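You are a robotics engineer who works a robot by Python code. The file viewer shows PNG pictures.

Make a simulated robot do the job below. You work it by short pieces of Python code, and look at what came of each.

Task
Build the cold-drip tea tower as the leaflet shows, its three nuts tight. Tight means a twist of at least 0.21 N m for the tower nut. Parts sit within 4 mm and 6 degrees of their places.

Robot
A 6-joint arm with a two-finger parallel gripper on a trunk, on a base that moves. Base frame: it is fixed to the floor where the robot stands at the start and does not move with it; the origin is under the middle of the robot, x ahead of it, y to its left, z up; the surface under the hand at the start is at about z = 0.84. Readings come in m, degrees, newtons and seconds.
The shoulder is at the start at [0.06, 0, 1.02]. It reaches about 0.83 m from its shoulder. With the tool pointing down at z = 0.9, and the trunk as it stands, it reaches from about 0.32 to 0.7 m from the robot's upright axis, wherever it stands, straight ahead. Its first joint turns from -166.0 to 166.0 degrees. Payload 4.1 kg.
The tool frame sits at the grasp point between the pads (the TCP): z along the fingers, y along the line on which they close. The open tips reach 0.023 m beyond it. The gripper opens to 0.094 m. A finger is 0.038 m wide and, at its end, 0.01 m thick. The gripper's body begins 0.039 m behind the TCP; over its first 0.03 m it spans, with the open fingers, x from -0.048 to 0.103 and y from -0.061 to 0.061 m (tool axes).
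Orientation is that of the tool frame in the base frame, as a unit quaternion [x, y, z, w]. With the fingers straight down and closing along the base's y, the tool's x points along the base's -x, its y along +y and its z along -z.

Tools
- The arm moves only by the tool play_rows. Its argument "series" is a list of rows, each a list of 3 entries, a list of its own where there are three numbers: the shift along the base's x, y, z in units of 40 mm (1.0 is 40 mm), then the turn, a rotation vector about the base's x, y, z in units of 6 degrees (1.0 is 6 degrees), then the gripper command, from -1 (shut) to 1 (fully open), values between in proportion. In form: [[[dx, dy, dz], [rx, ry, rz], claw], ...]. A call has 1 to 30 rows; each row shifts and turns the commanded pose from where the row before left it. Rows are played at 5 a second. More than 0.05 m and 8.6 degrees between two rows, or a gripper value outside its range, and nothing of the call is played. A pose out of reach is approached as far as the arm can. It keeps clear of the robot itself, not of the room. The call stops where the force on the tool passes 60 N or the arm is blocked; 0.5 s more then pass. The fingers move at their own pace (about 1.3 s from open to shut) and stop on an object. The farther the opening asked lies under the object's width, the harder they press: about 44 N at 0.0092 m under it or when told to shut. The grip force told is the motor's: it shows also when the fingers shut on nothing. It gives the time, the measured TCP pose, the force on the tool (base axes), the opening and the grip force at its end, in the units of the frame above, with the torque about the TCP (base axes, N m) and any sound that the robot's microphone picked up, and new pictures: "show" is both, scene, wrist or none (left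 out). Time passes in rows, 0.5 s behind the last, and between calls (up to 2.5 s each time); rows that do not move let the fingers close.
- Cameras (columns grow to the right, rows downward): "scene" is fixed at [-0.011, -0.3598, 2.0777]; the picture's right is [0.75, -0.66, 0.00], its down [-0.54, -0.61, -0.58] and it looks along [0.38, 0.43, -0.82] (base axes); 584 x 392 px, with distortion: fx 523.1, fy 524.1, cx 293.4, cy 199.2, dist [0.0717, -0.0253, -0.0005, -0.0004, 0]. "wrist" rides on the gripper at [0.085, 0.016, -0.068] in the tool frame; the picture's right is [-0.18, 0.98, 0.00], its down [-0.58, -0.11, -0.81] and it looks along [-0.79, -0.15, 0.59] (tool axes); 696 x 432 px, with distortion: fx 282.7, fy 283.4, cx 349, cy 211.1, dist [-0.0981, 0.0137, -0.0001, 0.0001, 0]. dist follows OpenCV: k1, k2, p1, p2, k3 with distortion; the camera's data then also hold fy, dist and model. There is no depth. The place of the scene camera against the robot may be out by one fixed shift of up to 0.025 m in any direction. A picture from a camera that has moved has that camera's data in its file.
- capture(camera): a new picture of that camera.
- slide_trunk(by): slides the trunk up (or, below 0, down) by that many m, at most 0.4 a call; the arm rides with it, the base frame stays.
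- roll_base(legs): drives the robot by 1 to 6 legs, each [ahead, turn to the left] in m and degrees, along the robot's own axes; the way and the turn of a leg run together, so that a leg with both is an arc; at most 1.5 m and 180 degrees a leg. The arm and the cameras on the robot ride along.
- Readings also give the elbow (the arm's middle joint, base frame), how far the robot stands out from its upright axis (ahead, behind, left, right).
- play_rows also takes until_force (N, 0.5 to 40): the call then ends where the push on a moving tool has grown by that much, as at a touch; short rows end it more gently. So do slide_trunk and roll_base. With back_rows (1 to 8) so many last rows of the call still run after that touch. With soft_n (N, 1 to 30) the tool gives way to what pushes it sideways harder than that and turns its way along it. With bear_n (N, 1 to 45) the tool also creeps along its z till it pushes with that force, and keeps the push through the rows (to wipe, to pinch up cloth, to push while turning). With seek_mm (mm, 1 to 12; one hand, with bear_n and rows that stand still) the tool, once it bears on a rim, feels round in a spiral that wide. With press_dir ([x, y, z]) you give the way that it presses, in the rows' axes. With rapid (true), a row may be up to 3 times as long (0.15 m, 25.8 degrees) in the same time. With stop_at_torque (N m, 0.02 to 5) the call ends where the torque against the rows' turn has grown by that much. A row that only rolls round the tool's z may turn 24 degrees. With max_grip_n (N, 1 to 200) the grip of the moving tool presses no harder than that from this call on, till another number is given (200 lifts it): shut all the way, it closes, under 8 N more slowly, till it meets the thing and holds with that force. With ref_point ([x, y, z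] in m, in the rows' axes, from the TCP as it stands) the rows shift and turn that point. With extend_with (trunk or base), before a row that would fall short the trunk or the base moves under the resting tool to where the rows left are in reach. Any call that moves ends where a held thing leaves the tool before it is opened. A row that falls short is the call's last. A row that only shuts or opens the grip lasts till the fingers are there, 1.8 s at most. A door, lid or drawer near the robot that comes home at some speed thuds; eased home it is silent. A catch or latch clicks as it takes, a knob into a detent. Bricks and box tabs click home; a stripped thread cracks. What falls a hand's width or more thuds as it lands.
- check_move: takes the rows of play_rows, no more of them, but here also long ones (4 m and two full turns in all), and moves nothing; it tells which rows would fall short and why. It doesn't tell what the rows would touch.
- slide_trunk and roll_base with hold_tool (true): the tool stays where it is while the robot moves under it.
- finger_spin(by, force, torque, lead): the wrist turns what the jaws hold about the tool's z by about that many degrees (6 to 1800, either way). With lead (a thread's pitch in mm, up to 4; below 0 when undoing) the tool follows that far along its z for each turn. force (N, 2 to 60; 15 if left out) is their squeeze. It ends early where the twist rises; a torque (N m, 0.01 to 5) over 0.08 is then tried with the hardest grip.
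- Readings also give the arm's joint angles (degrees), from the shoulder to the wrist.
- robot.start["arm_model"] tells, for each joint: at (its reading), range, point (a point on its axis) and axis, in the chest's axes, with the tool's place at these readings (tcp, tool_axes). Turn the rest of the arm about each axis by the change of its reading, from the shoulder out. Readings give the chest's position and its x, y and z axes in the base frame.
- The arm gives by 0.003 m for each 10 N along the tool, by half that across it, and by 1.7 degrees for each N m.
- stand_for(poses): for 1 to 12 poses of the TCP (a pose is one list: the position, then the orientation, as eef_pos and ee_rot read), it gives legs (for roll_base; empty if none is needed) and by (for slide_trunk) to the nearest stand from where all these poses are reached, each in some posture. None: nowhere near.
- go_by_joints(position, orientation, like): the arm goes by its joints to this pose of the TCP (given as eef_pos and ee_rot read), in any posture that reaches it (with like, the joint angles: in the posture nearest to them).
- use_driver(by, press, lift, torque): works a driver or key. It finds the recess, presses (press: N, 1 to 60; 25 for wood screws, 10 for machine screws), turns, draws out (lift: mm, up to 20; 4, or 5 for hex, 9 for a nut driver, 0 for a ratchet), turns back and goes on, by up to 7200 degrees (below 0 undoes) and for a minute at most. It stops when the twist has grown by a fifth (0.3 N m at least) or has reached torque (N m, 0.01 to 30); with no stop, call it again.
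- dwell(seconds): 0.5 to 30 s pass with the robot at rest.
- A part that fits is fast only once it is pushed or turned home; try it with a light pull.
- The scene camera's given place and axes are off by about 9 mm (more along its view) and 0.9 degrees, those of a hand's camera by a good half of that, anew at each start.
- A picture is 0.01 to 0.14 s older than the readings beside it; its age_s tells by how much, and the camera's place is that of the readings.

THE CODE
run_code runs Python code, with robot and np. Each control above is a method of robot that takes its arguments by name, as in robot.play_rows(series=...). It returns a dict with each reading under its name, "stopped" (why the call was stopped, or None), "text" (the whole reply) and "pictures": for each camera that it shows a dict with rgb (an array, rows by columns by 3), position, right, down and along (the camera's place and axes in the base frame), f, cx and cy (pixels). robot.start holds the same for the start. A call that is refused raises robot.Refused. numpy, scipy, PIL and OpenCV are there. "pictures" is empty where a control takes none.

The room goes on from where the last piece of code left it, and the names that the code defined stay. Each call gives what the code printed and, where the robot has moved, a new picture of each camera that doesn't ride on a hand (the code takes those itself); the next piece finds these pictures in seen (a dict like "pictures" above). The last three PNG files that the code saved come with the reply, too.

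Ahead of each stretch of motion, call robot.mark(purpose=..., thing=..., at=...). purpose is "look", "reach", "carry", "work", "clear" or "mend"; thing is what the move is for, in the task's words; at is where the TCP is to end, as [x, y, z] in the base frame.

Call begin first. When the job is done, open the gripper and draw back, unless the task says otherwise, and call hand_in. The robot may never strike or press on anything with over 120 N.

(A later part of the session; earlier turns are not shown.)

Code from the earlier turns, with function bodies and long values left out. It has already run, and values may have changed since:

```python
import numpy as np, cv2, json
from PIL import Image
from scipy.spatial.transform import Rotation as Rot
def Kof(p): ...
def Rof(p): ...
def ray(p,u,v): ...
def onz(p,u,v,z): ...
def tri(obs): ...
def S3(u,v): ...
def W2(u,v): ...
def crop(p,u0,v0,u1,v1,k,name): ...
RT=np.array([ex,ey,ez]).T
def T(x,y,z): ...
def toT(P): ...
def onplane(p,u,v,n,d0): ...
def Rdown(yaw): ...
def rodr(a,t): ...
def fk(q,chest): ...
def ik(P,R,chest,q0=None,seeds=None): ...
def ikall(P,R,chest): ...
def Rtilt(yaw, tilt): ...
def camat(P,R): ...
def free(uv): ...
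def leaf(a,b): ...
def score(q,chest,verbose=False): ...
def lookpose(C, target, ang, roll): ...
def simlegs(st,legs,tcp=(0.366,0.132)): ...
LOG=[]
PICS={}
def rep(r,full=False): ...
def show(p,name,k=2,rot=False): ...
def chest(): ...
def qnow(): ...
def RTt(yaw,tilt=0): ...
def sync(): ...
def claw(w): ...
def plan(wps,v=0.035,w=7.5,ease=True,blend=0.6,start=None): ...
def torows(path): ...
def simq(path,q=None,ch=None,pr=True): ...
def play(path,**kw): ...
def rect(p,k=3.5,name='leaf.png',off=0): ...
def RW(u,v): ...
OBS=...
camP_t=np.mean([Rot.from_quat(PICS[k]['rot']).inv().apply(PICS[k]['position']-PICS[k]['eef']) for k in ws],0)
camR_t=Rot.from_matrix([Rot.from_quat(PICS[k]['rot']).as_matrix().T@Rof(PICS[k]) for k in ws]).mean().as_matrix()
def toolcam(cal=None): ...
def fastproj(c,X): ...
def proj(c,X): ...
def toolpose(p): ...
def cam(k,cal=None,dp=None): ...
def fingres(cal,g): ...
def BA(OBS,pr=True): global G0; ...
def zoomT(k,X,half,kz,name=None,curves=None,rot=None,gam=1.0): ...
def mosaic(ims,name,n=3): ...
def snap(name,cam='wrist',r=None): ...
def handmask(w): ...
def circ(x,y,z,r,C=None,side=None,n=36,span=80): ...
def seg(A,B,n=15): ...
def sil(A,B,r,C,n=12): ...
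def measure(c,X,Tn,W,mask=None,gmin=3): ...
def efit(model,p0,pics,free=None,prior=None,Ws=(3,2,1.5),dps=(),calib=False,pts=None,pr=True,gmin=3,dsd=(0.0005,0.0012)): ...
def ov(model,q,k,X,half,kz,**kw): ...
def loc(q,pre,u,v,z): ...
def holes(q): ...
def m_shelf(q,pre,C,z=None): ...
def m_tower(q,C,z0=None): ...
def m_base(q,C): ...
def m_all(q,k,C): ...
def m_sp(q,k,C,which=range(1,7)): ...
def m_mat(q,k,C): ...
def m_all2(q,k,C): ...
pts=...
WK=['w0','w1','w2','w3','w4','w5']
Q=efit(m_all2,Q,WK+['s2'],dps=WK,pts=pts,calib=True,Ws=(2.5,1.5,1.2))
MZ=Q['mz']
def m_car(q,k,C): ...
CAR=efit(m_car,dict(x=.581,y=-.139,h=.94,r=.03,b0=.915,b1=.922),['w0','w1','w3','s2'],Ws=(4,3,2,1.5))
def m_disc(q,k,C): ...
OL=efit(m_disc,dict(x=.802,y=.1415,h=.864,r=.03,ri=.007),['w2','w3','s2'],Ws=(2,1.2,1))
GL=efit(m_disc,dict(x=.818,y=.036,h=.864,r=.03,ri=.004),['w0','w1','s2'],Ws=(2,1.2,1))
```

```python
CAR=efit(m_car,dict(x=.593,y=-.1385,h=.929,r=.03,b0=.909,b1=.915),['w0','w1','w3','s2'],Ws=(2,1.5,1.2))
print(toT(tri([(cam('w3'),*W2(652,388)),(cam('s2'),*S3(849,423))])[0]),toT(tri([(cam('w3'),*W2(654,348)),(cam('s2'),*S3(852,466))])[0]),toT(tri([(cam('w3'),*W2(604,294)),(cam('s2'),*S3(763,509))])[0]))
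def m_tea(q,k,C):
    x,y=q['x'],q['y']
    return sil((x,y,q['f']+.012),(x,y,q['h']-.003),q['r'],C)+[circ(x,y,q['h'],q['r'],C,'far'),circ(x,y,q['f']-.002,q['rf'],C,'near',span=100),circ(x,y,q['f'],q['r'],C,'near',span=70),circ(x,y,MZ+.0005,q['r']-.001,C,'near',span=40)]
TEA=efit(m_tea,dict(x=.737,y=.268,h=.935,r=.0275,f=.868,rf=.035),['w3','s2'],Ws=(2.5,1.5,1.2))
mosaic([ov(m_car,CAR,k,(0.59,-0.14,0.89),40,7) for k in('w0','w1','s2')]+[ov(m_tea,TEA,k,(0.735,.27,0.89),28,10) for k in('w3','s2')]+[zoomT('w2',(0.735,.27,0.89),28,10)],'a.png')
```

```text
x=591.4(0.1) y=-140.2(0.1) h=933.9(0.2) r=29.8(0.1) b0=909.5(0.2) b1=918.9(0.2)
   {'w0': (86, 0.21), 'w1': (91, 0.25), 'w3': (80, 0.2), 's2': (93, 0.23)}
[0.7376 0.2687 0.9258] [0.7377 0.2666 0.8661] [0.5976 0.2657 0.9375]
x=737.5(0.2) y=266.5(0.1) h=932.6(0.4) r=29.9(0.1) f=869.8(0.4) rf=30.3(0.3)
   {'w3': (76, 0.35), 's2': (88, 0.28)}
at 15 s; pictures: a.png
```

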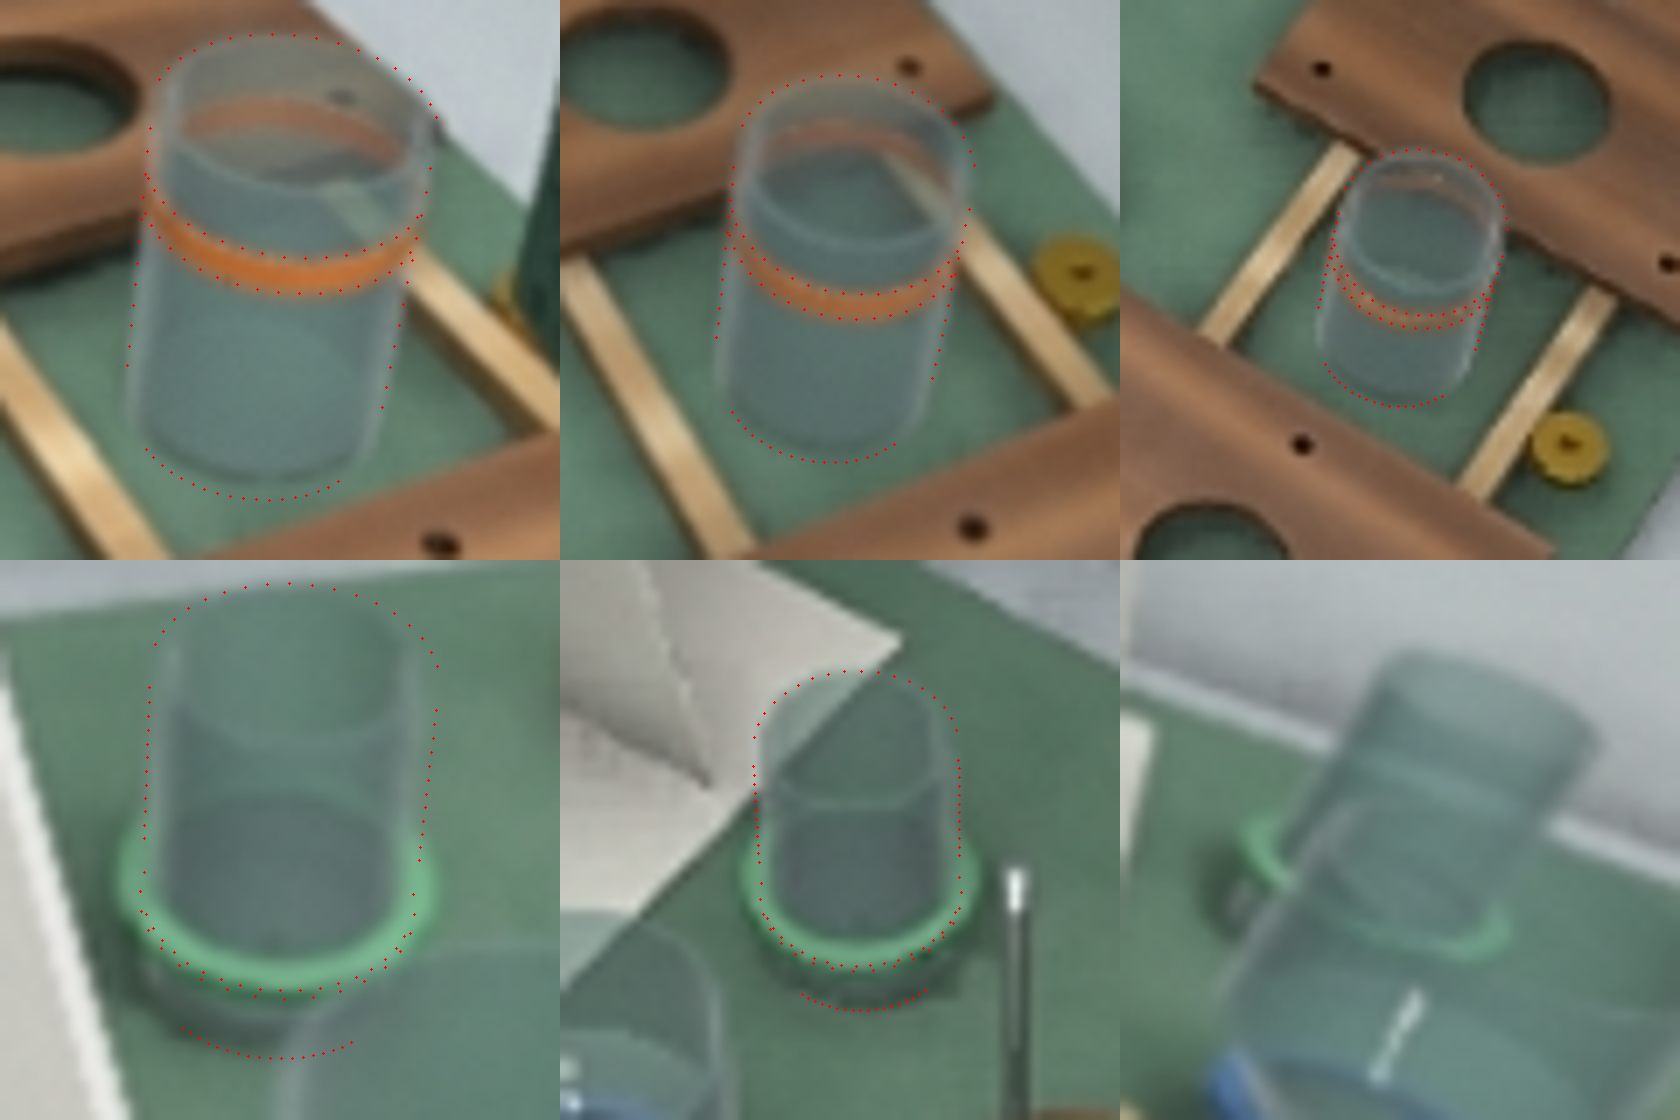

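```python
for a,b in [((388,767),(596,208)),((447,888),(615,128)),((217,541),(591,408))]:
    X,e=tri([(cam('s2'),*S3(*a)),(cam('w2'),*W2(*b))]); print(toT(X),e)
for z in (0.15,0.2,0.25,0.3,0.35): print(z,[toT(onz(cam('s3'),*S3(*a),z)) for a in [(520,985),(640,1080),(755,1172)]])
for z in (0.97,0.99): print(z,[toT(onz(cam('s3'),*S3(*a),z)) for a in [(535,885),(380,760),(250,1172)]])
crop(PICS['s3'],110,260,300,392,8,'a.png')
print(LOG[-1]['stands out'],LOG[-1]['chest position'])
```

```text
[0.3541 0.7057 0.3687] [0.0039, 0.0039]
[0.3508 0.7056 0.0456] [0.0011, 0.0011]
[0.3251 0.7435 0.83  ] [0.0009, 0.0009]
0.15 [array([0.2837, 0.4788, 0.15  ]), array([0.278 , 0.2746, 0.15  ]), array([0.2728, 0.0919, 0.15  ])]
0.2 [array([0.2742, 0.457 , 0.2   ]), array([0.2687, 0.2581, 0.2   ]), array([0.2635, 0.0802, 0.2   ])]
0.25 [array([0.2647, 0.4352, 0.25  ]), array([0.2593, 0.2416, 0.25  ]), array([0.2543, 0.0685, 0.25  ])]
0.3 [array([0.2552, 0.4134, 0.3   ]), array([0.2499, 0.2252, 0.3   ]), array([0.2451, 0.0568, 0.3   ])]
0.35 [array([0.2457, 0.3916, 0.35  ]), array([0.2406, 0.2087, 0.35  ]), array([0.2359, 0.0451, 0.35  ])]
0.97 [array([0.1923, 0.1665, 0.97  ]), array([0.2027, 0.3416, 0.97  ]), array([-0.0706,  0.18  ,  0.97  ])]
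0.99 [array([0.1873, 0.157 , 0.99  ]), array([0.1976, 0.3289, 0.99  ]), array([-0.0708,  0.1703,  0.99  ])]
[0.656, 0.255, 0.415, 0.268] [-0.0501, 0.2615, 1.1495]
at 15 s; pictures: a.png
```

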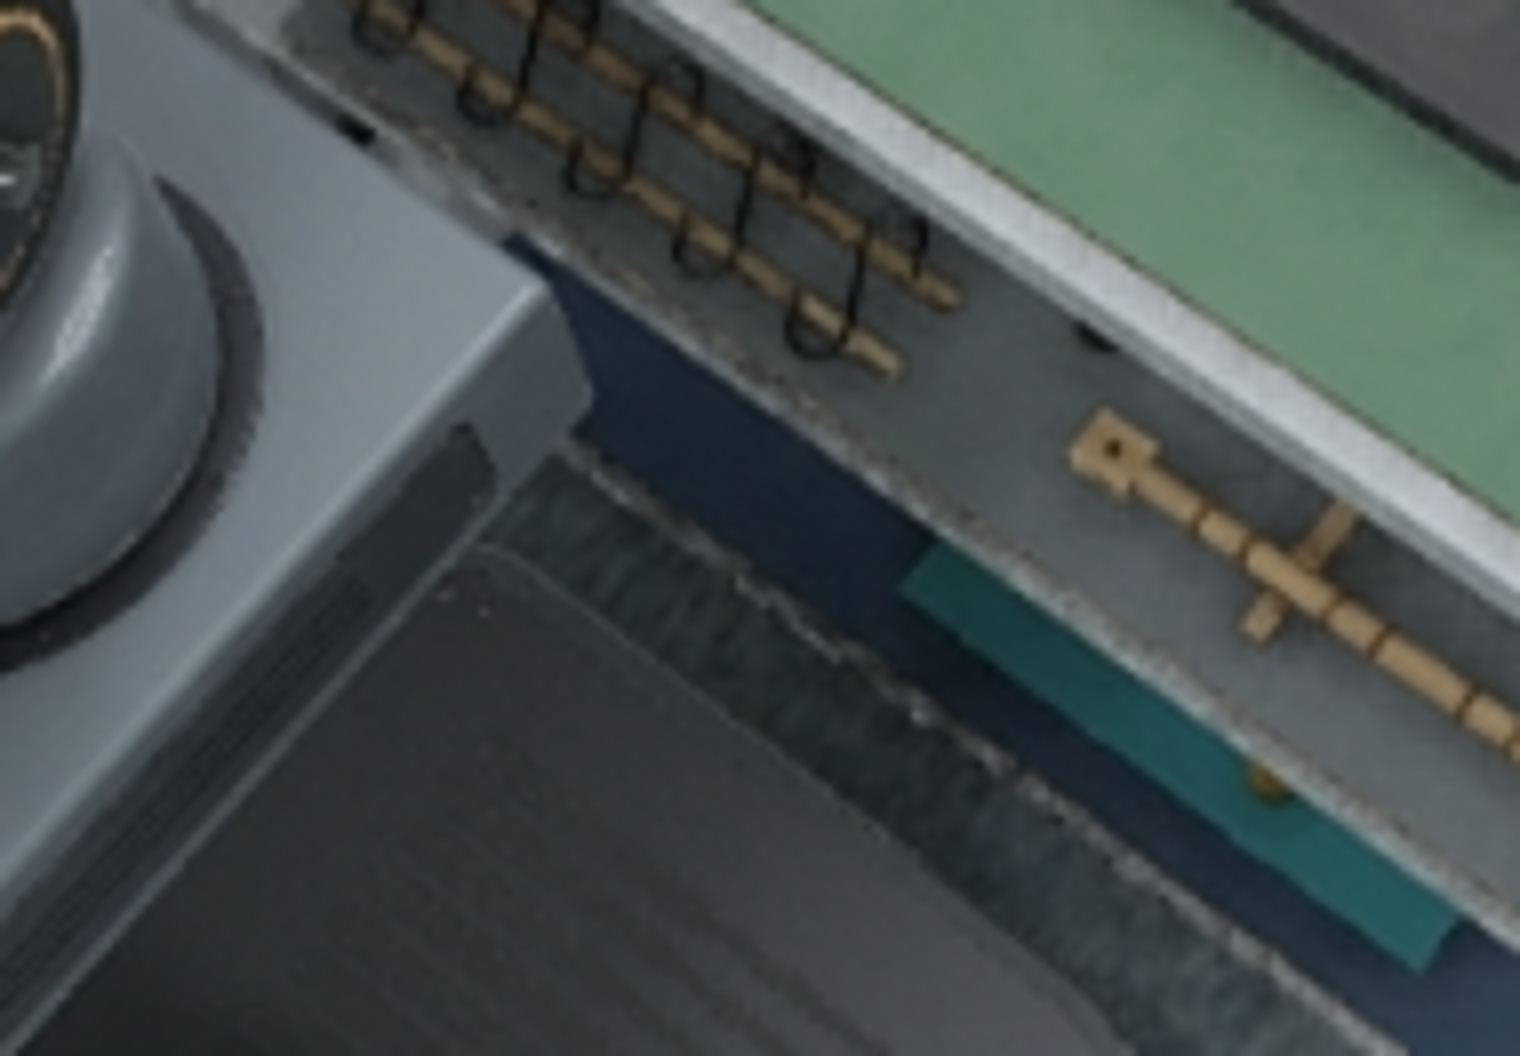

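```python
snap('s5','scene')
def toolpts(k,X):
    P,R=cam(k)['tool']; return (np.atleast_2d(X)@R.T+P)@RT
def boxedges(x0,x1,y0,y1,z0,z1,n=12):
    c=[(x,y,z) for x in(x0,x1) for y in(y0,y1) for z in(z0,z1)]; out=[]
    for i in range(8):
        for j in range(i):
            if bin(i^j).count('1')==1: out.append(np.linspace(c[i],c[j],n))
    return np.vstack(out)
ims=[]
for s,w in(('s5','w5'),('s3','w3'),('s0','w0')):
    X=toolpts(w,[0,0,-.08])[0]
    ims.append(zoomT(s,X,46,8,gam=.6))
for s,w in(('s5','w5'),('s3','w3'),('s0','w0')):
    X=toolpts(w,[0,0,-.08])[0]
    ims.append(zoomT(s,X,46,8,gam=.6,curves=[toolpts(w,boxedges(-.025,.025,-.048,.048,-.085,-.039,25)),toolpts(w,boxedges(-.048,-.025,-.02,.02,-.09,-.05,8)),toolpts(w,np.linspace([0,0,-.177],[0,0,.023],40))]))
mosaic(ims,'a.png')
```

```text
at 15 s; pictures: none, as the robot has not moved
```

View /workdir/runs/start0/a.png

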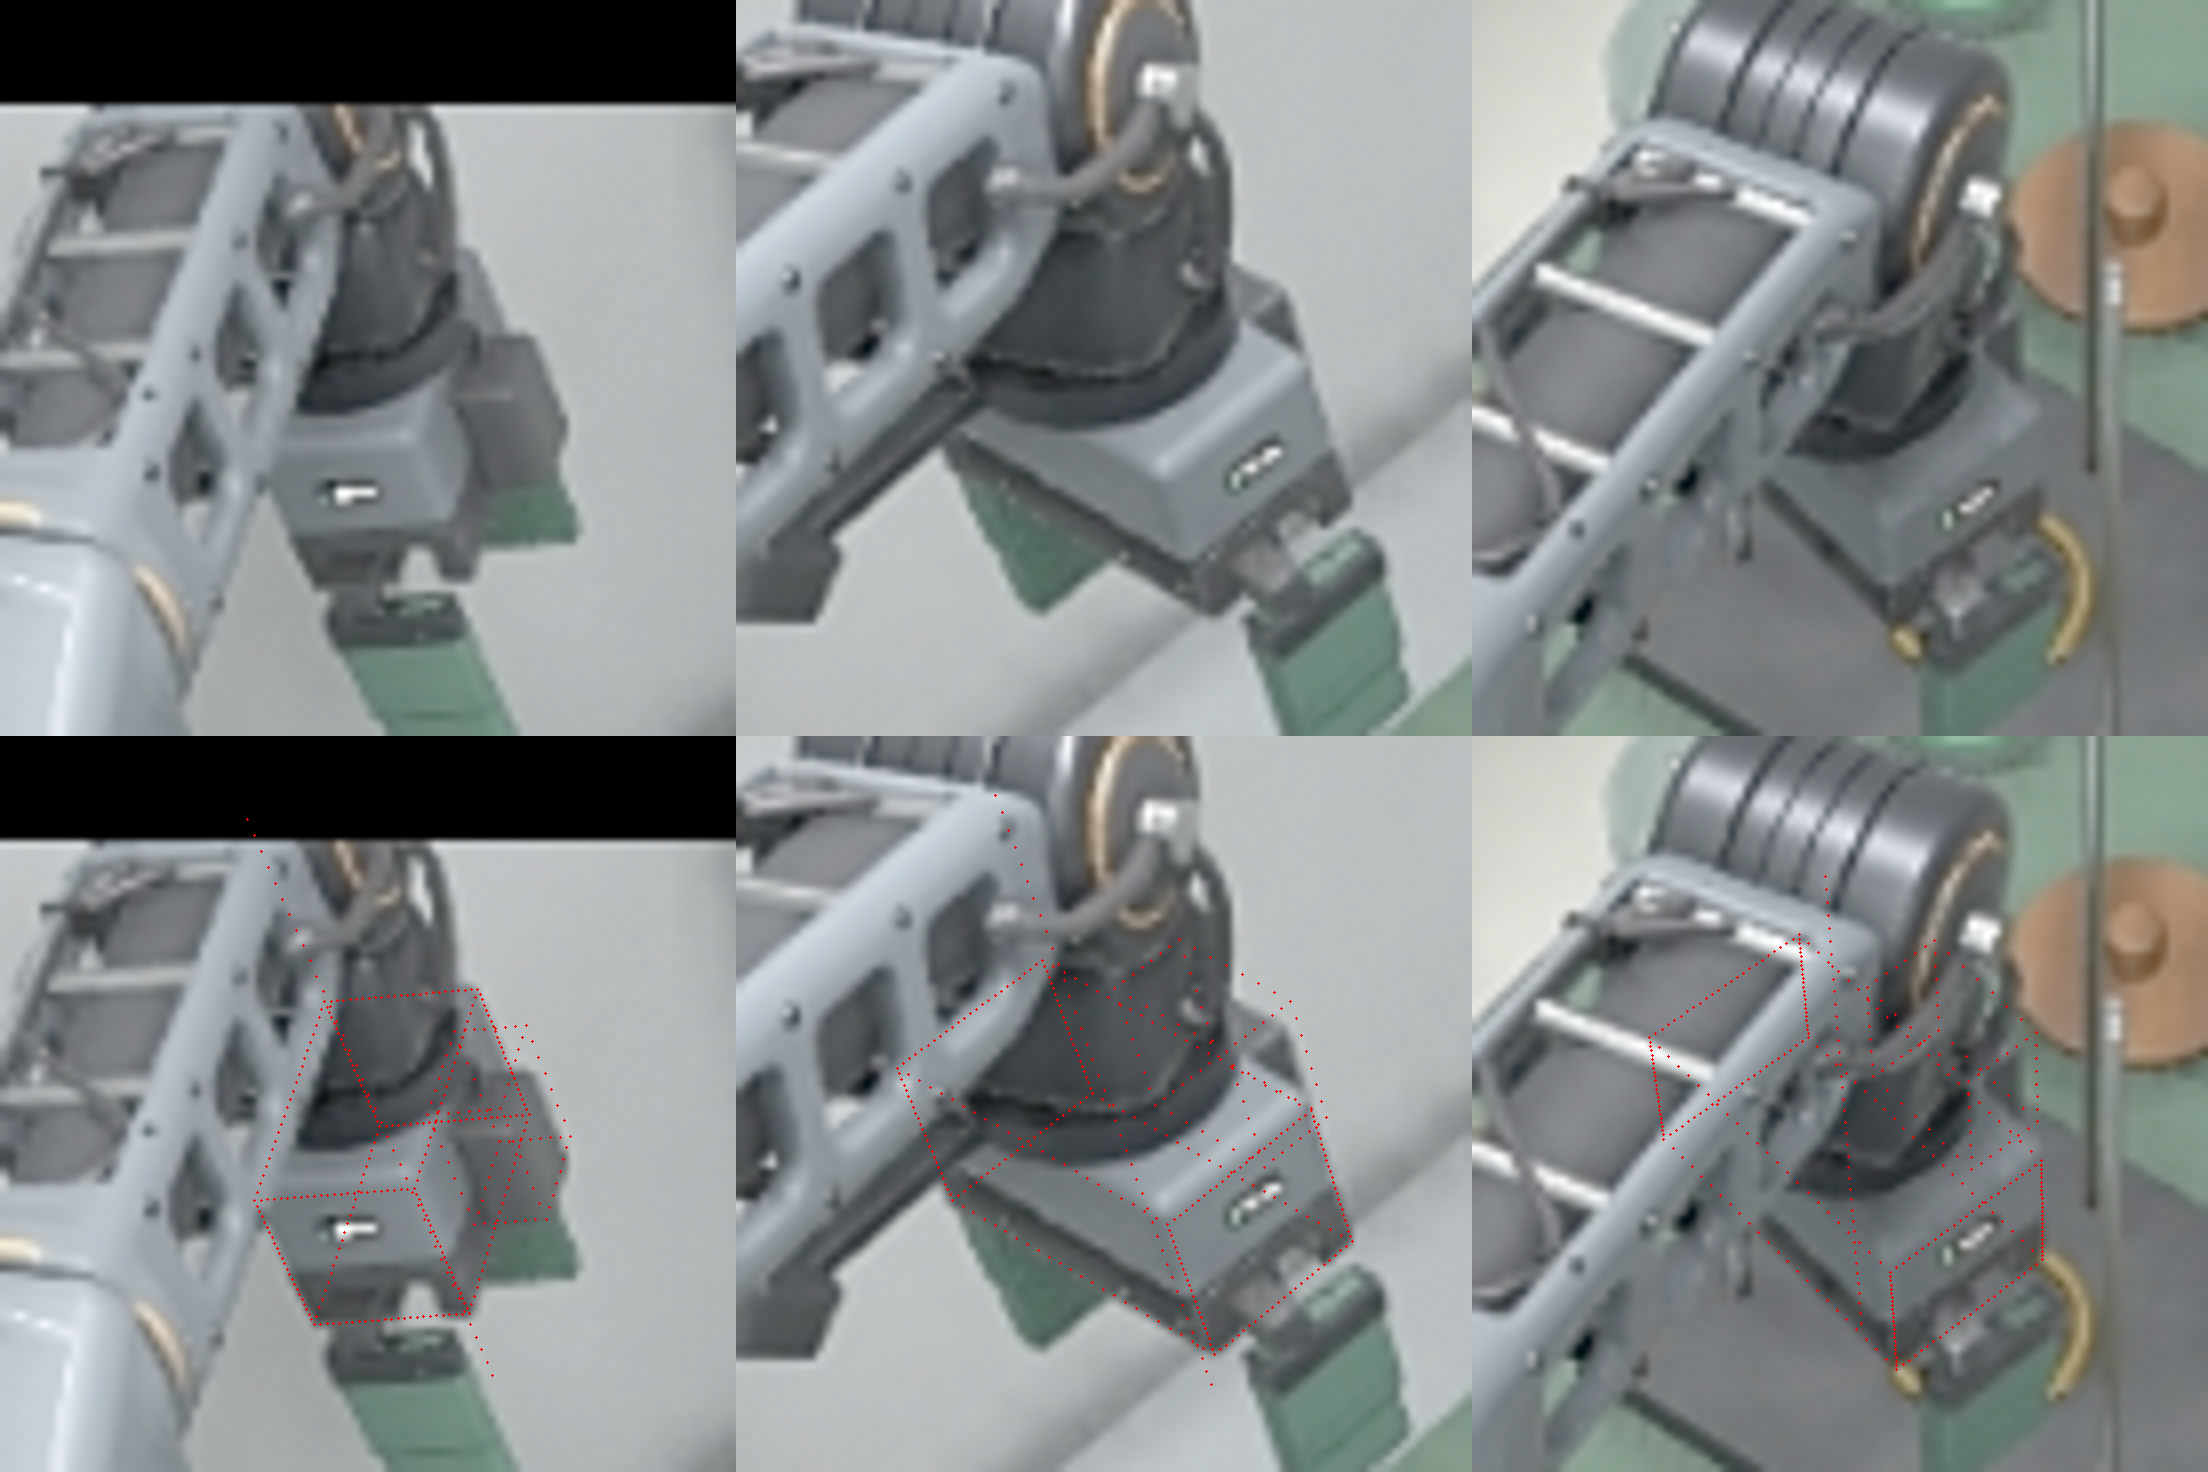

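```python
def boxsurf(x0,x1,y0,y1,z0,z1,d=0.007):
    g=[np.linspace(a,b,max(2,int(np.ceil(abs(b-a)/d))+1)) for a,b in((x0,x1),(y0,y1),(z0,z1))]
    X=np.stack(np.meshgrid(*g,indexing='ij'),-1); m=np.ones(X.shape[:3],bool); m[1:-1,1:-1,1:-1]=False; return X[m]
HAND=np.vstack([boxsurf(-.025,.025,-.049,.049,-.087,-.039),boxsurf(-.048,-.025,-.02,.02,-.087,-.048),boxsurf(.066,.104,-.004,.036,-.09,-.048),boxsurf(.025,.08,0,.025,-.1,-.075),
   np.array([(.038*np.cos(a),.038*np.sin(a),z) for a in np.linspace(0,6.28,28) for z in np.linspace(-.16,-.087,9)])])
def fingpts(w): return np.vstack([boxsurf(-.019,.019,s*w/2,s*(w/2+t),z0,z1) for s in(1,-1) for t,z0,z1 in((.01,.007,.023),(.0145,-.039,.007))])
def sd_cyl(x,y,z0,z1,r): 
    def f(X):
        a=np.hypot(X[:,0]-x,X[:,1]-y)-r; b=np.maximum(z0-X[:,2],X[:,2]-z1); return np.where((a>0)&(b>0),np.hypot(a,b),np.maximum(a,b))
    return f
def sd_box(lo,hi,R=None,o=0):
    lo=np.array(lo);hi=np.array(hi)
    def f(X):
        Y=X if R is None else (X-o)@R; d=np.maximum(lo-Y,Y-hi); return np.linalg.norm(np.maximum(d,0),axis=1)+np.minimum(d.max(1),0)
    return f
def rodxy(h): return loc(Q,'t',*holes(Q)[h],0)[:2]
al=np.arctan2(.15,.265); RL=np.array([[1,0,0],[0,np.sin(al),-np.cos(al)],[0,np.cos(al),np.sin(al)]]).T
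def shelfbox(x,y,z): return sd_box((x-.055,y-.095,z-.012),(x+.08,y+.095,z))
OB={'mat':lambda X:np.where(X[:,0]>.3,X[:,2]-MZ,1),'wallL':lambda X:.735-X[:,1],'wallB':lambda X:.905-X[:,0],
 'leaf':sd_box((0,0,-.004),(.42,.305,.003),RL,np.array([.4225,.369,1.113])),'gus':sd_box((.49,.33,.84),(.78,.42,.95)),'gus2':sd_box((.49,.375,.84),(.78,.42,1.04)),
 'base':sd_box((.423,-.016,.84),(.592,.204,.871)),'sh1':shelfbox(.4595,-.1387,.871),'sh2':shelfbox(.7,-.138,.871),'car':sd_cyl(.5914,-.14,.84,.934,.03),
 'tea':sd_cyl(.7375,.2665,.84,.933,.033),'tank':sd_cyl(.597,.266,.84,.942,.046),'valve':sd_cyl(.458,.279,.84,.945,.014),'lid':sd_cyl(.668,.147,.84,.866,.047),'knob':sd_cyl(.668,.147,.84,.886,.011),
 'ol':sd_cyl(.8014,.1414,.84,.865,.03),'gl':sd_cyl(.816,.0367,.84,.866,.03),'filter':sd_cyl(.825,.585,.84,.93,.022)}
for h in 'ABC': OB['rod'+h]=sd_cyl(*rodxy(h),.87,1.153,.003)
for i in range(1,7): OB['sp%d'%i]=sd_cyl(Q['p%dx'%i],Q['p%dy'%i],.84,.973,.008)
def armpts(q,ch,w):
    P,R,J=fk(q,ch); Xs=[];rs=[]
    def cap(a,b,r,n=10): Xs.append(np.linspace(a,b,n)); rs.append(np.full(n,r))
    cap(J[1],J[2],.062); ax=np.cross(J[2]-J[1],J[4]-J[2]); 
    b=J[4]-J[1]; ax=np.array([-b[1],b[0],0.]); ax/=np.linalg.norm(ax)
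    cap(J[2]-.02*ax,J[2]+.02*ax,.06,3); u=(J[4]-J[3])/np.linalg.norm(J[4]-J[3]); cap(J[3]-.08*u,J[3]+.02*u,.052,6); cap(J[3],J[4]-.02*u,.046,16)
    a5=np.cross(u,R[:,2]); a5=a5/np.linalg.norm(a5) if np.linalg.norm(a5)>.02 else ax
    cap(J[4]-.027*a5,J[4]+.027*a5,.04,5)
    H=np.vstack([HAND,fingpts(w)])@R.T+P
    return np.vstack(Xs+[H])@RT,np.r_[np.concatenate(rs),np.zeros(len(H))],len(np.concatenate(rs))
def clear(path,skip=(),q=None,ch=None,held=None,lim=0.03,wmin=0,pr=True,sub=2):
    ch=ch or chest(); q=qnow() if q is None else q
    qs,e=simq(path,q,ch,pr); best={}
    for i,(p,r,g) in enumerate(path):
        for f in np.linspace(0,1,sub+1)[1:] if i else [1]:
            qq=qs[i]*f+qs[i-1]*(1-f); X,rad,na=armpts(qq,ch,max(wmin,(g+1)*.047)); nh=len(X)
            if held is not None:
                P,R,_=fk(qq,ch); X=np.vstack([X,(held@R.T+P)@RT]); rad=np.r_[rad,np.zeros(len(held))]
            for n,fn in OB.items():
                if n in skip: continue
                d=fn(X)-rad; j=d.argmin()
                if n not in best or d[j]<best[n][0]: best[n]=(d[j],i,'arm' if j<na else 'hand' if j<na+len(HAND) else 'finger' if j<nh else 'held')
    if pr: print('   clear:',', '.join('%s %.0f@%d %s'%(n,v[0]*1000,v[1],v[2]) for n,v in sorted(best.items(),key=lambda a:a[1][0]) if v[0]<lim))
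    return qs,best
def heldcyl(P,R,x,y,z0,z1,r):
    X=np.array([T(x+r*np.cos(a),y+r*np.sin(a),z) for a in np.linspace(0,6.28,24) for z in np.linspace(z0,z1,max(2,int((z1-z0)/.012)))]); return R.inv().apply(X-P)
def tz(R): return R.as_matrix()[:,2]
Rc=RTt(0,25); Pc=T(.5914,-.140,.921)
pre=Pc-0.075*tz(Rc)+np.array([0,0,.015])
p1=plan([(T(.52,.42,1.22),RTt(-35,12),None),(T(.49,.05,1.225),RTt(-5,22),None),(T(.52,-.12,1.16),Rc,None),(pre,Rc,claw(.085))],v=0.045,blend=1.5)
qs,_=clear(p1)
p2=plan([(Pc,Rc,None)],v=.02,start=p1[-1]); qs2,_=clear(p2,q=qs[-1])
hc=heldcyl(Pc,Rc,.5914,-.14,MZ,.934,.03)
p3=plan([(T(.585,-.135,.97),Rc,None),(T(.43,-.04,.975),Rc,None),(T(.415,.06,.975),Rc,None),(T(.45,.094,.972),Rc,None),(T(.5075,.094,.965),Rc,None),(T(.5075,.094,.9445),Rc,None)],start=(Pc,Rc,claw(.06)),v=.03); qs3,_=clear(p3,q=qs2[-1],held=hc,skip=['car'])
```

```text
n 21 maxerr 0.0 qmin [-30.   3.  49. -11.  43. -61.] qmax [ 45.  53. 105.  25.  85.  86.] maxstep [ 7. 11. 16.  4.  7. 13.] end [ 44.  53.  68.  25.  43. -61.]
   clear: rodA 27@14 finger
n 6 maxerr 0.0 qmin [ 42.  55.  57.  26.  40. -61.] qmax [ 44.  67.  67.  26.  43. -60.] maxstep [0. 3. 3. 0. 1. 0.] end [ 42.  67.  57.  26.  40. -60.]
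   clear: car 12@4 finger
n 17 maxerr 0.0 qmin [  25.   24.   58.   26.   12. -101.] qmax [ 46.  65. 129.  70.  41. -59.] maxstep [ 4.  5. 10.  8.  4. 10.] end [ 25.  35. 117.  63.  12. -86.]
   clear: base 0@16 held, mat 14@0 held, rodA 15@8 finger, sh1 18@1 held, rodC 23@16 hand, sh2 25@0 held, rodB 29@16 held
at 15 s; pictures: none, as the robot has not moved
```

```python
Rc=RTt(0,18); Pc=T(.5914,-.140,.921); pre=Pc-0.07*tz(Rc)+np.array([0,0,.005])
p1=plan([(T(.54,.40,1.21),RTt(-38,11),None),(T(.50,.02,1.215),RTt(-5,17),None),(T(.525,-.125,1.14),Rc,None),(pre,Rc,claw(.085))],v=0.043,blend=1.5)
qs,_=clear(p1)
p2=plan([(Pc,Rc,None)],v=.02,start=p1[-1]); qs2,_=clear(p2,q=qs[-1])
hc=heldcyl(Pc,Rc,.5914,-.14,MZ,.934,.03)
p3=plan([(T(.58,-.135,.97),Rc,None),(T(.425,-.04,.975),Rc,None),(T(.412,.06,.975),Rc,None),(T(.45,.094,.972),Rc,None),(T(.5075,.094,.965),Rc,None),(T(.5075,.094,.9445),Rc,None)],start=(Pc,Rc,claw(.06)),v=.03); qs3,_=clear(p3,q=qs2[-1],held=hc,skip=['car'])
print(robot.check_move(series=torows(p1))['text'])
robot.mark(purpose='reach',thing='carafe',at=list(Pc))
r=play(p1); p=snap('w6'); snap('s6','scene'); show(p,'w.png',2,True)
```

```text
n 22 maxerr 0.0 qmin [-30.   8.  47. -10.  50. -51.] qmax [ 43.  58. 100.  16.  86.  86.] maxstep [ 6.  9. 15.  3.  6. 11.] end [ 42.  58.  59.  16.  50. -51.]
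   clear: rodA 27@14 finger
n 5 maxerr 0.0 qmin [ 41.  60.  49.  16.  48. -51.] qmax [ 42.  70.  58.  16.  50. -50.] maxstep [0. 3. 3. 0. 1. 0.] end [ 41.  70.  49.  16.  48. -50.]
   clear: car 12@3 finger
n 17 maxerr 0.0 qmin [ 24.  24.  52.  16.  16. -71.] qmax [ 45.  67. 127.  36.  48. -47.] maxstep [ 4.  6. 10.  4.  4.  7.] end [ 24.  36. 113.  27.  16. -49.]
   clear: base 0@16 held, rodC 14@15 arm, mat 14@0 held, sh1 16@1 held, rodA 19@9 hand, sh2 27@0 held, rodB 28@16 hand
every row is in reach
t 20.8 stop: None | P [ 0.5701 -0.1381  0.9928] z [ 0.3086  0.0011 -0.9512] x [-0.9512  0.0049 -0.3086] | F [-0.5  0.4 -0.2] M [ 0.02 -0.06  0.  ] | w 0.0849 g 0.1 | q [41.8, 58.3, 0.0, 58.8, 15.6, 50.4, -50.6]
    {"joints allow a turn about the tool's z of": [220.0, -120.0]}
    err mm [0.4 1.9 0.2] deg [ 0.15  0.03 -0.25]
at 21 s; pictures: scene, w.png
```

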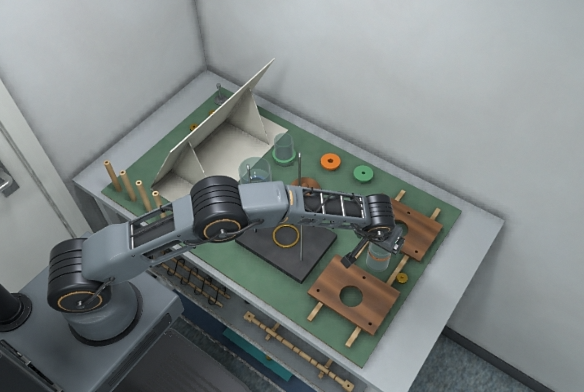

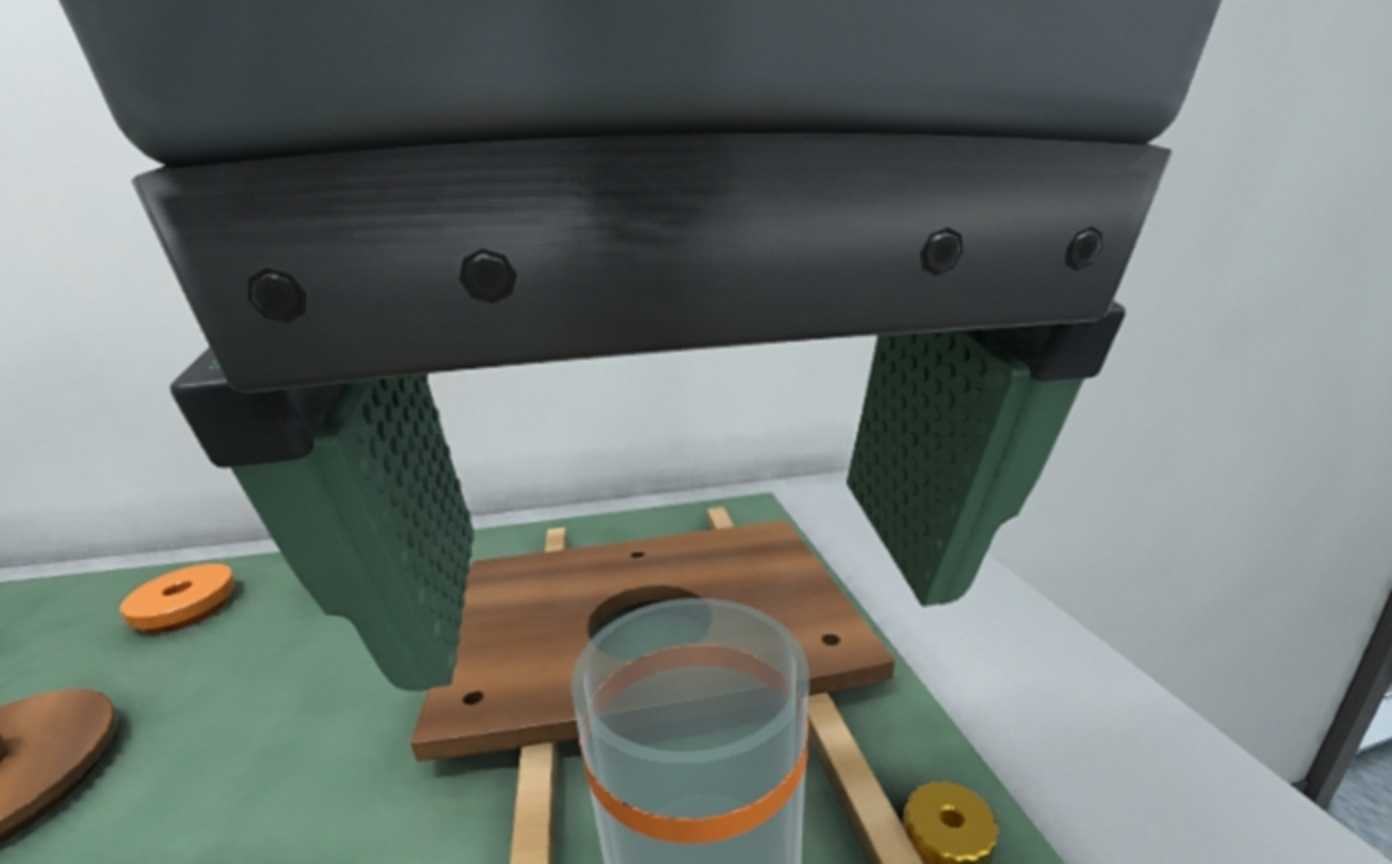

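```python
def posecheck(k):
    p=PICS[k]; R2=Rot.from_matrix(Rof(p)@camR_t.T); print(k,'cam-derived minus eef mm',(toT(p['position']-R2.apply(camP_t)-p['eef'])*1000).round(1),'fk minus eef',(toT(fk(qnow(),chest())[0]-p['eef'])*1000).round(1))
posecheck('w6')
def m_all3(q,k,C):
    if k=='w6':
        L=lambda u,v:loc(q,'m',u,v,q['mz'])
        return m_shelf(q,'2',C)+[seg(L(.3,0),L(q['mw'],0),20),seg(L(q['mw'],0),L(q['mw'],.5),25)]
    return m_all2(q,k,C)
WK=['w0','w1','w2','w3','w4','w5','w6']
Q=efit(m_all3,Q,WK+['s2'],dps=WK,pts=pts,calib=True,Ws=(2.5,1.5,1.2)); MZ=Q['mz']
def m_car(q,k,C):
    x,y=q['x'],q['y']; cs=sil((x,y,MZ+.006),(x,y,q['h']-.003),q['r'],C)+[circ(x,y,q['h'],q['r'],C,'far'),circ(x,y,q['b0'],q['r']+.0003,C,'near',span=70),circ(x,y,q['b1'],q['r']+.0003,C,'near',span=70)]
    if k=='w6': cs+=[circ(x,y,q['h'],q['ri'],C,'near',span=60),circ(x,y,q['h'],q['r'],C,'near',span=60)]
    return cs
CAR=efit(m_car,dict(CAR,r=.029,ri=.026),['w0','w1','w3','s2','w6'],Ws=(2.5,1.5,1.2))
mosaic([ov(m_car,CAR,'w6',(.591,-.14,.92),80,7),ov(m_all3,Q,'w6',(.7,-.14,.87),140,4)],'a.png')
zoomT('w6',(.582,-.217,.858),40,14,'b.png')
```

```text
w6 cam-derived minus eef mm [ 0.2 -1.3 -0.3] fk minus eef [ 1.3 -0.3  0.5]
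cal [-0.8422  4.935   8.6561] [-0.0102 -0.6741  0.0027] [13.7748  3.5159 13.2719] [ 0.6017 -0.1037  0.5184] camtool [ 0.0755  0.0136 -0.0662]
tx=507.5(0.3) ty=94.1(0.2) ta=-8.2(0.7) hf=34.8(0.1) hy=75.0(0.1) hb=61.9(0.1) bz=871.3(0.6) tz=1153.0(0.6) rr=2.9(0.0) bf=84.2(0.1) bb=84.4(0.2) bw=109.5(0.1) gh=5.5(0.3) go=35.3(0.1) gi=30.8(0.1) 1x=459.5(0.3) 1y=-138.9(0.2) 1a=-6.7(0.8) 2x=700.2(0.4) 2y=-138.0(0.2) 2a=-7.0(0.9) sz=871.4(0.5) R=28.8(0.0) rh=3.5(0.0) sf=54.9(0.1) sb=79.8(0.1) sw=94.7(0.1) mx=330.0(0.3) my=-250.4(0.3) ma=-4.9(0.5) mz=848.4(0.6) ml=880.4(0.5) mw=540.9(0.4) pz=972.7(0.5) pr=7.7(0.0) pb=3.3(0.1) lx0=422.6(0.4) lx1=841.9(0.6) ly0=368.8(0.5) ly1=369.8(0.5) lz=1113.4(0.6) p1x=371.8(0.4) p1y=590.1(0.5) p2x=371.3(0.3) p2y=529.9(0.3) p3x=371.0(0.3) p3y=469.8(0.3) p4x=370.2(0.3) p4y=409.8(0.2) p5x=369.8(0.3) p5y=349.7(0.2) p6x=369.6(0.3) p6y=289.7(0.2)
   {'w0': (425, 0.1), 'w1': (473, 0.12), 'w2': (145, 0.18), 'w3': (360, 0.11), 'w4': (101, 0.33), 'w5': (78, 0.14), 'w6': (144, 0.1), 's2': (833, 0.12)}
   dp w0 [ 0.04 -0.23  0.19] [0.   0.   0.01]
   dp w1 [-0.16  0.02 -0.12] [-0.01 -0.01  0.01]
   dp w2 [-0.04 -0.13  0.23] [-0.01 -0.03 -0.04]
   dp w3 [-0.14  0.19 -0.05] [ 0.01 -0.   -0.02]
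   dp w4 [ 0.24  0.03 -0.18] [ 0.02 -0.01 -0.01]
   dp w5 [ 0.2  -0.14 -0.04] [ 0.   -0.    0.02]
   dp w6 [-0.15  0.26 -0.02] [-0.01  0.01  0.05]
x=591.5(0.1) y=-140.2(0.0) h=934.5(0.1) r=29.5(0.0) b0=909.8(0.1) b1=918.4(0.1) ri=26.4(0.1)
   {'w0': (75, 0.23), 'w1': (74, 0.29), 'w3': (76, 0.2), 's2': (76, 0.24), 'w6': (106, 0.13)}
at 21 s; pictures: b.png
```

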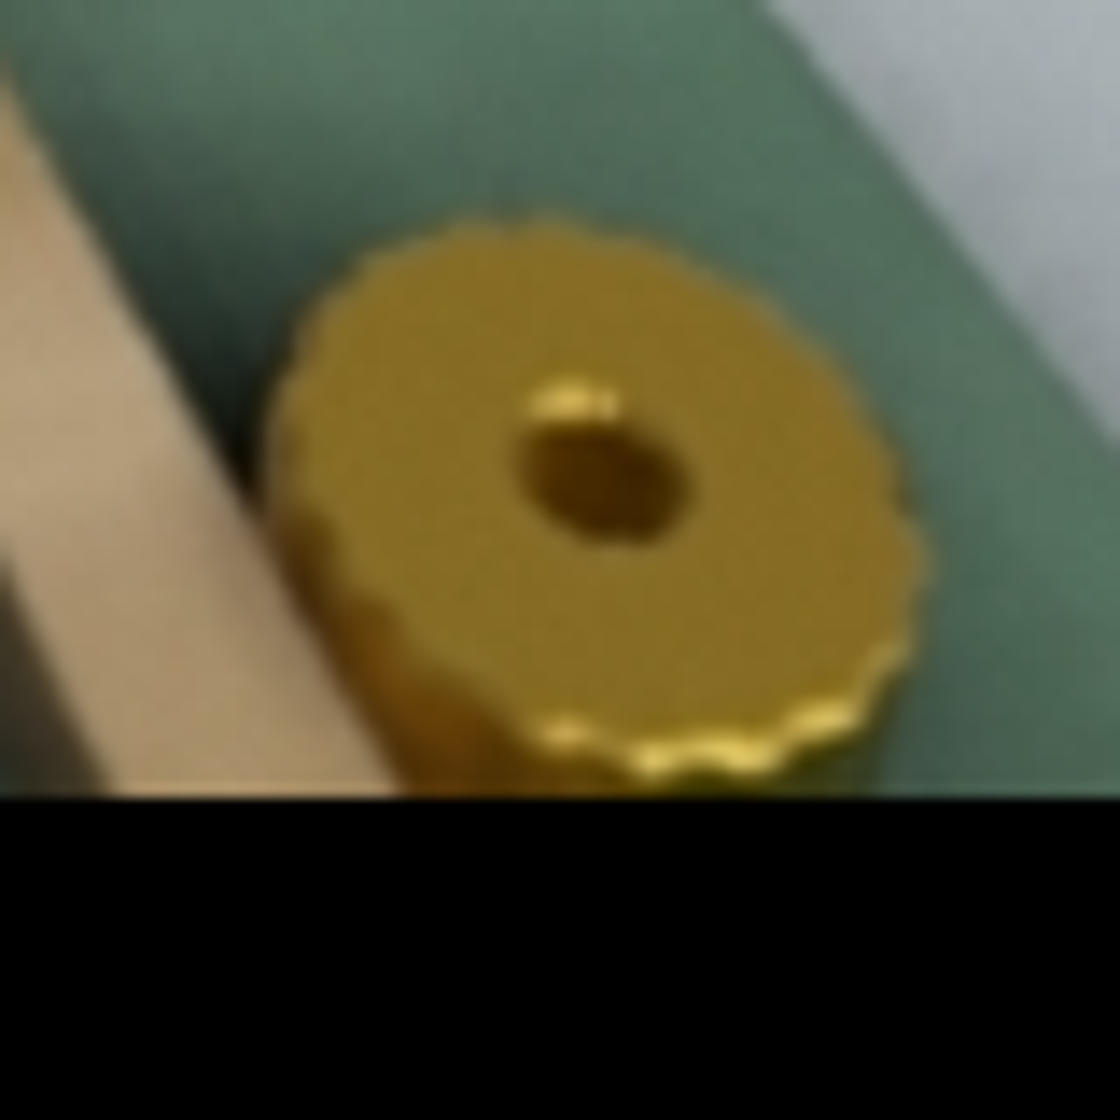

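```python
Pc=T(.5915,-.141,.921)
p2=plan([(Pc,Rc,None)],v=.02)+[(Pc,Rc,-1.0)]
r=play(p2,max_grip_n=20); p=snap('w7'); show(p,'w.png',2,True); posecheck('w7')
```

```text
t 24.3 stop: None | P [ 0.5917 -0.1407  0.9195] z [ 0.3086  0.0011 -0.9512] x [-0.9512  0.0049 -0.3086] | F [-0.  -0.2  0.4] M [-0.   -0.01  0.  ] | w 0.0577 g 17.7 | q [40.6, 70.3, 0.0, 48.7, 15.7, 48.4, -49.9]
    {"joints allow a turn about the tool's z of": [220.0, -120.0]}
    err mm [ 0.2  0.3 -1.5] deg [ 0.15  0.03 -0.25]
w7 cam-derived minus eef mm [0.3 0.  1.8] fk minus eef [0.8 0.7 1.2]
at 24 s; pictures: scene, w.png
```

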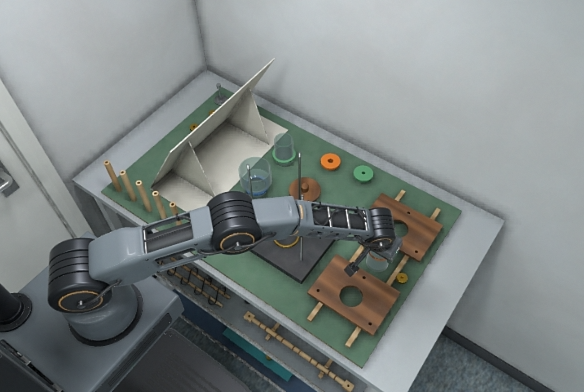

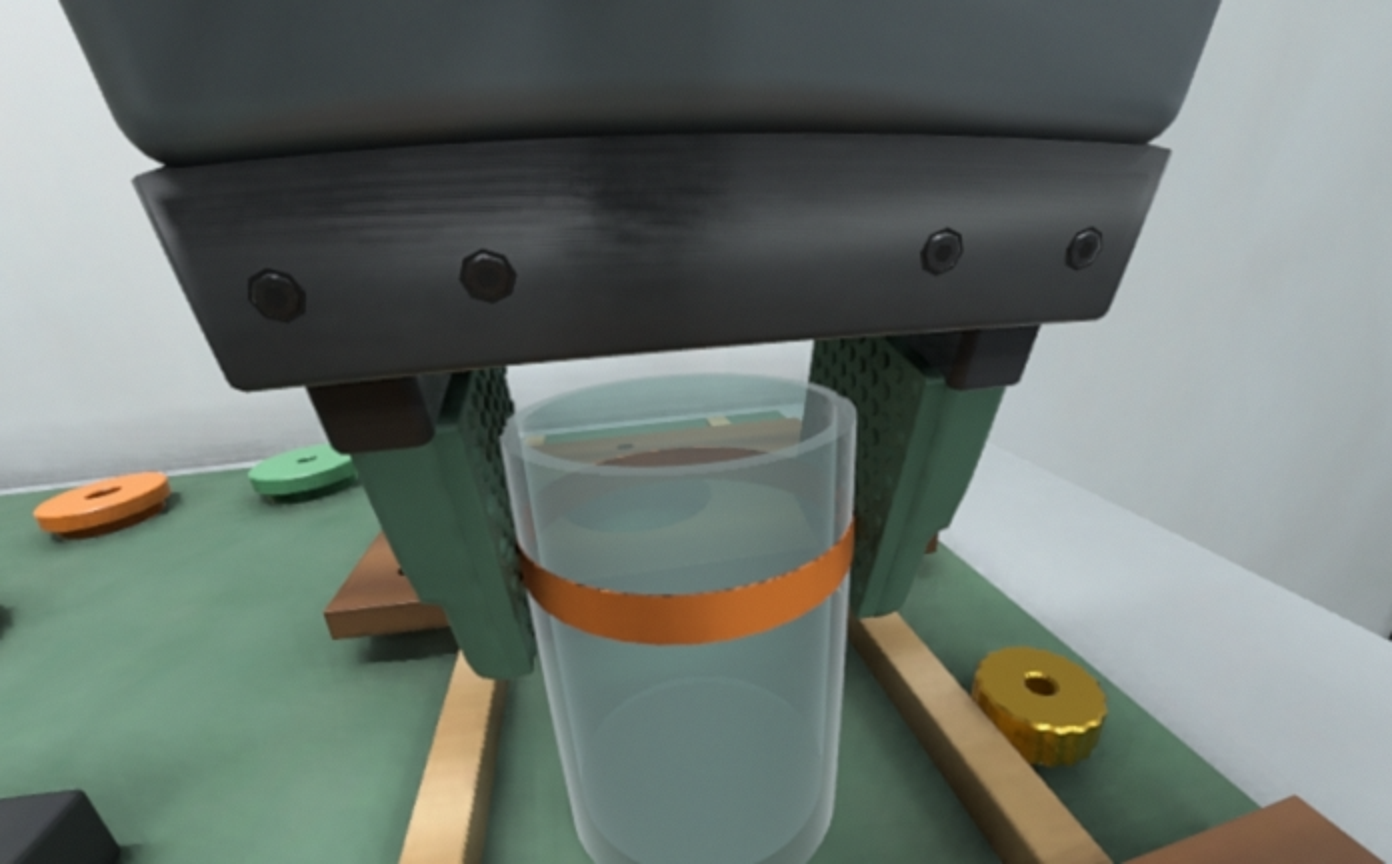

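```python
def m_car(q,k,C):
    x,y=q['x'],q['y']; cs=sil((x,y,MZ+.006),(x,y,q['h']-.003),q['r'],C)+[circ(x,y,q['h'],q['r'],C,'far'),circ(x,y,q['b0'],q['r']+.0002,C,'near',span=60),circ(x,y,q['b1'],q['r']+.0002,C,'near',span=60)]
    if k in('w6','w7','w8'): cs+=[circ(x,y,q['h'],q['ri'],C,'near',span=55),circ(x,y,q['h'],q['r'],C,'near',span=55)]
    return cs
CAR2=efit(m_car,CAR,['w6','w7'],dps=['w7'],Ws=(4,2.5,1.5,1.2))
Pt,Rt=cam('w7')['tool']; print('tool',toT(Pt),'offset of carafe axis',np.array([CAR2['x'],CAR2['y']])-toT(Pt)[:2])
Image.fromarray(np.ascontiguousarray(ov(m_car,CAR2,'w7',(.591,-.14,.90),130,4))).save('a.png')
Rc2=RTt(8,18)
p3=plan([(T(.585,-.138,.972),Rc,None),(T(.425,-.045,.977),Rc,None),(T(.410,.055,.977),Rc2,None),(T(.45,.090,.975),Rc2,None),(T(.5075,.094,.968),Rc2,None)],v=.032,blend=1.0); qs3,_=clear(p3,held=hc,skip=['car'],wmin=.058)
print(robot.check_move(series=torows(p3))['text'])
```

```text
x=591.5(0.4) y=-140.2(0.1) h=934.5(0.3) r=29.5(0.1) b0=909.6(0.4) b1=917.7(0.4) ri=26.4(0.1)
   {'w6': (108, 0.12), 'w7': (72, 0.13)}
   dp w7 [-0.21  0.31 -0.07] [-0.01  0.01 -0.  ]
tool [ 0.5917 -0.1404  0.9203] offset of carafe axis [-0.0002  0.0001]
n 16 maxerr 0.0 qmin [ 25.  25.  51.  16.  20. -78.] qmax [ 45.  68. 125.  37.  49. -50.] maxstep [ 4.  6. 10.  4.  4.  6.] end [ 25.  33. 112.  27.  22. -57.]
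   clear: rodA 14@13 hand, mat 14@0 held, sh1 17@1 held, rodC 23@15 arm, base 24@15 held, sh2 25@0 held, rodB 28@15 hand
every row is in reach
at 24 s; pictures: scene, a.png
```

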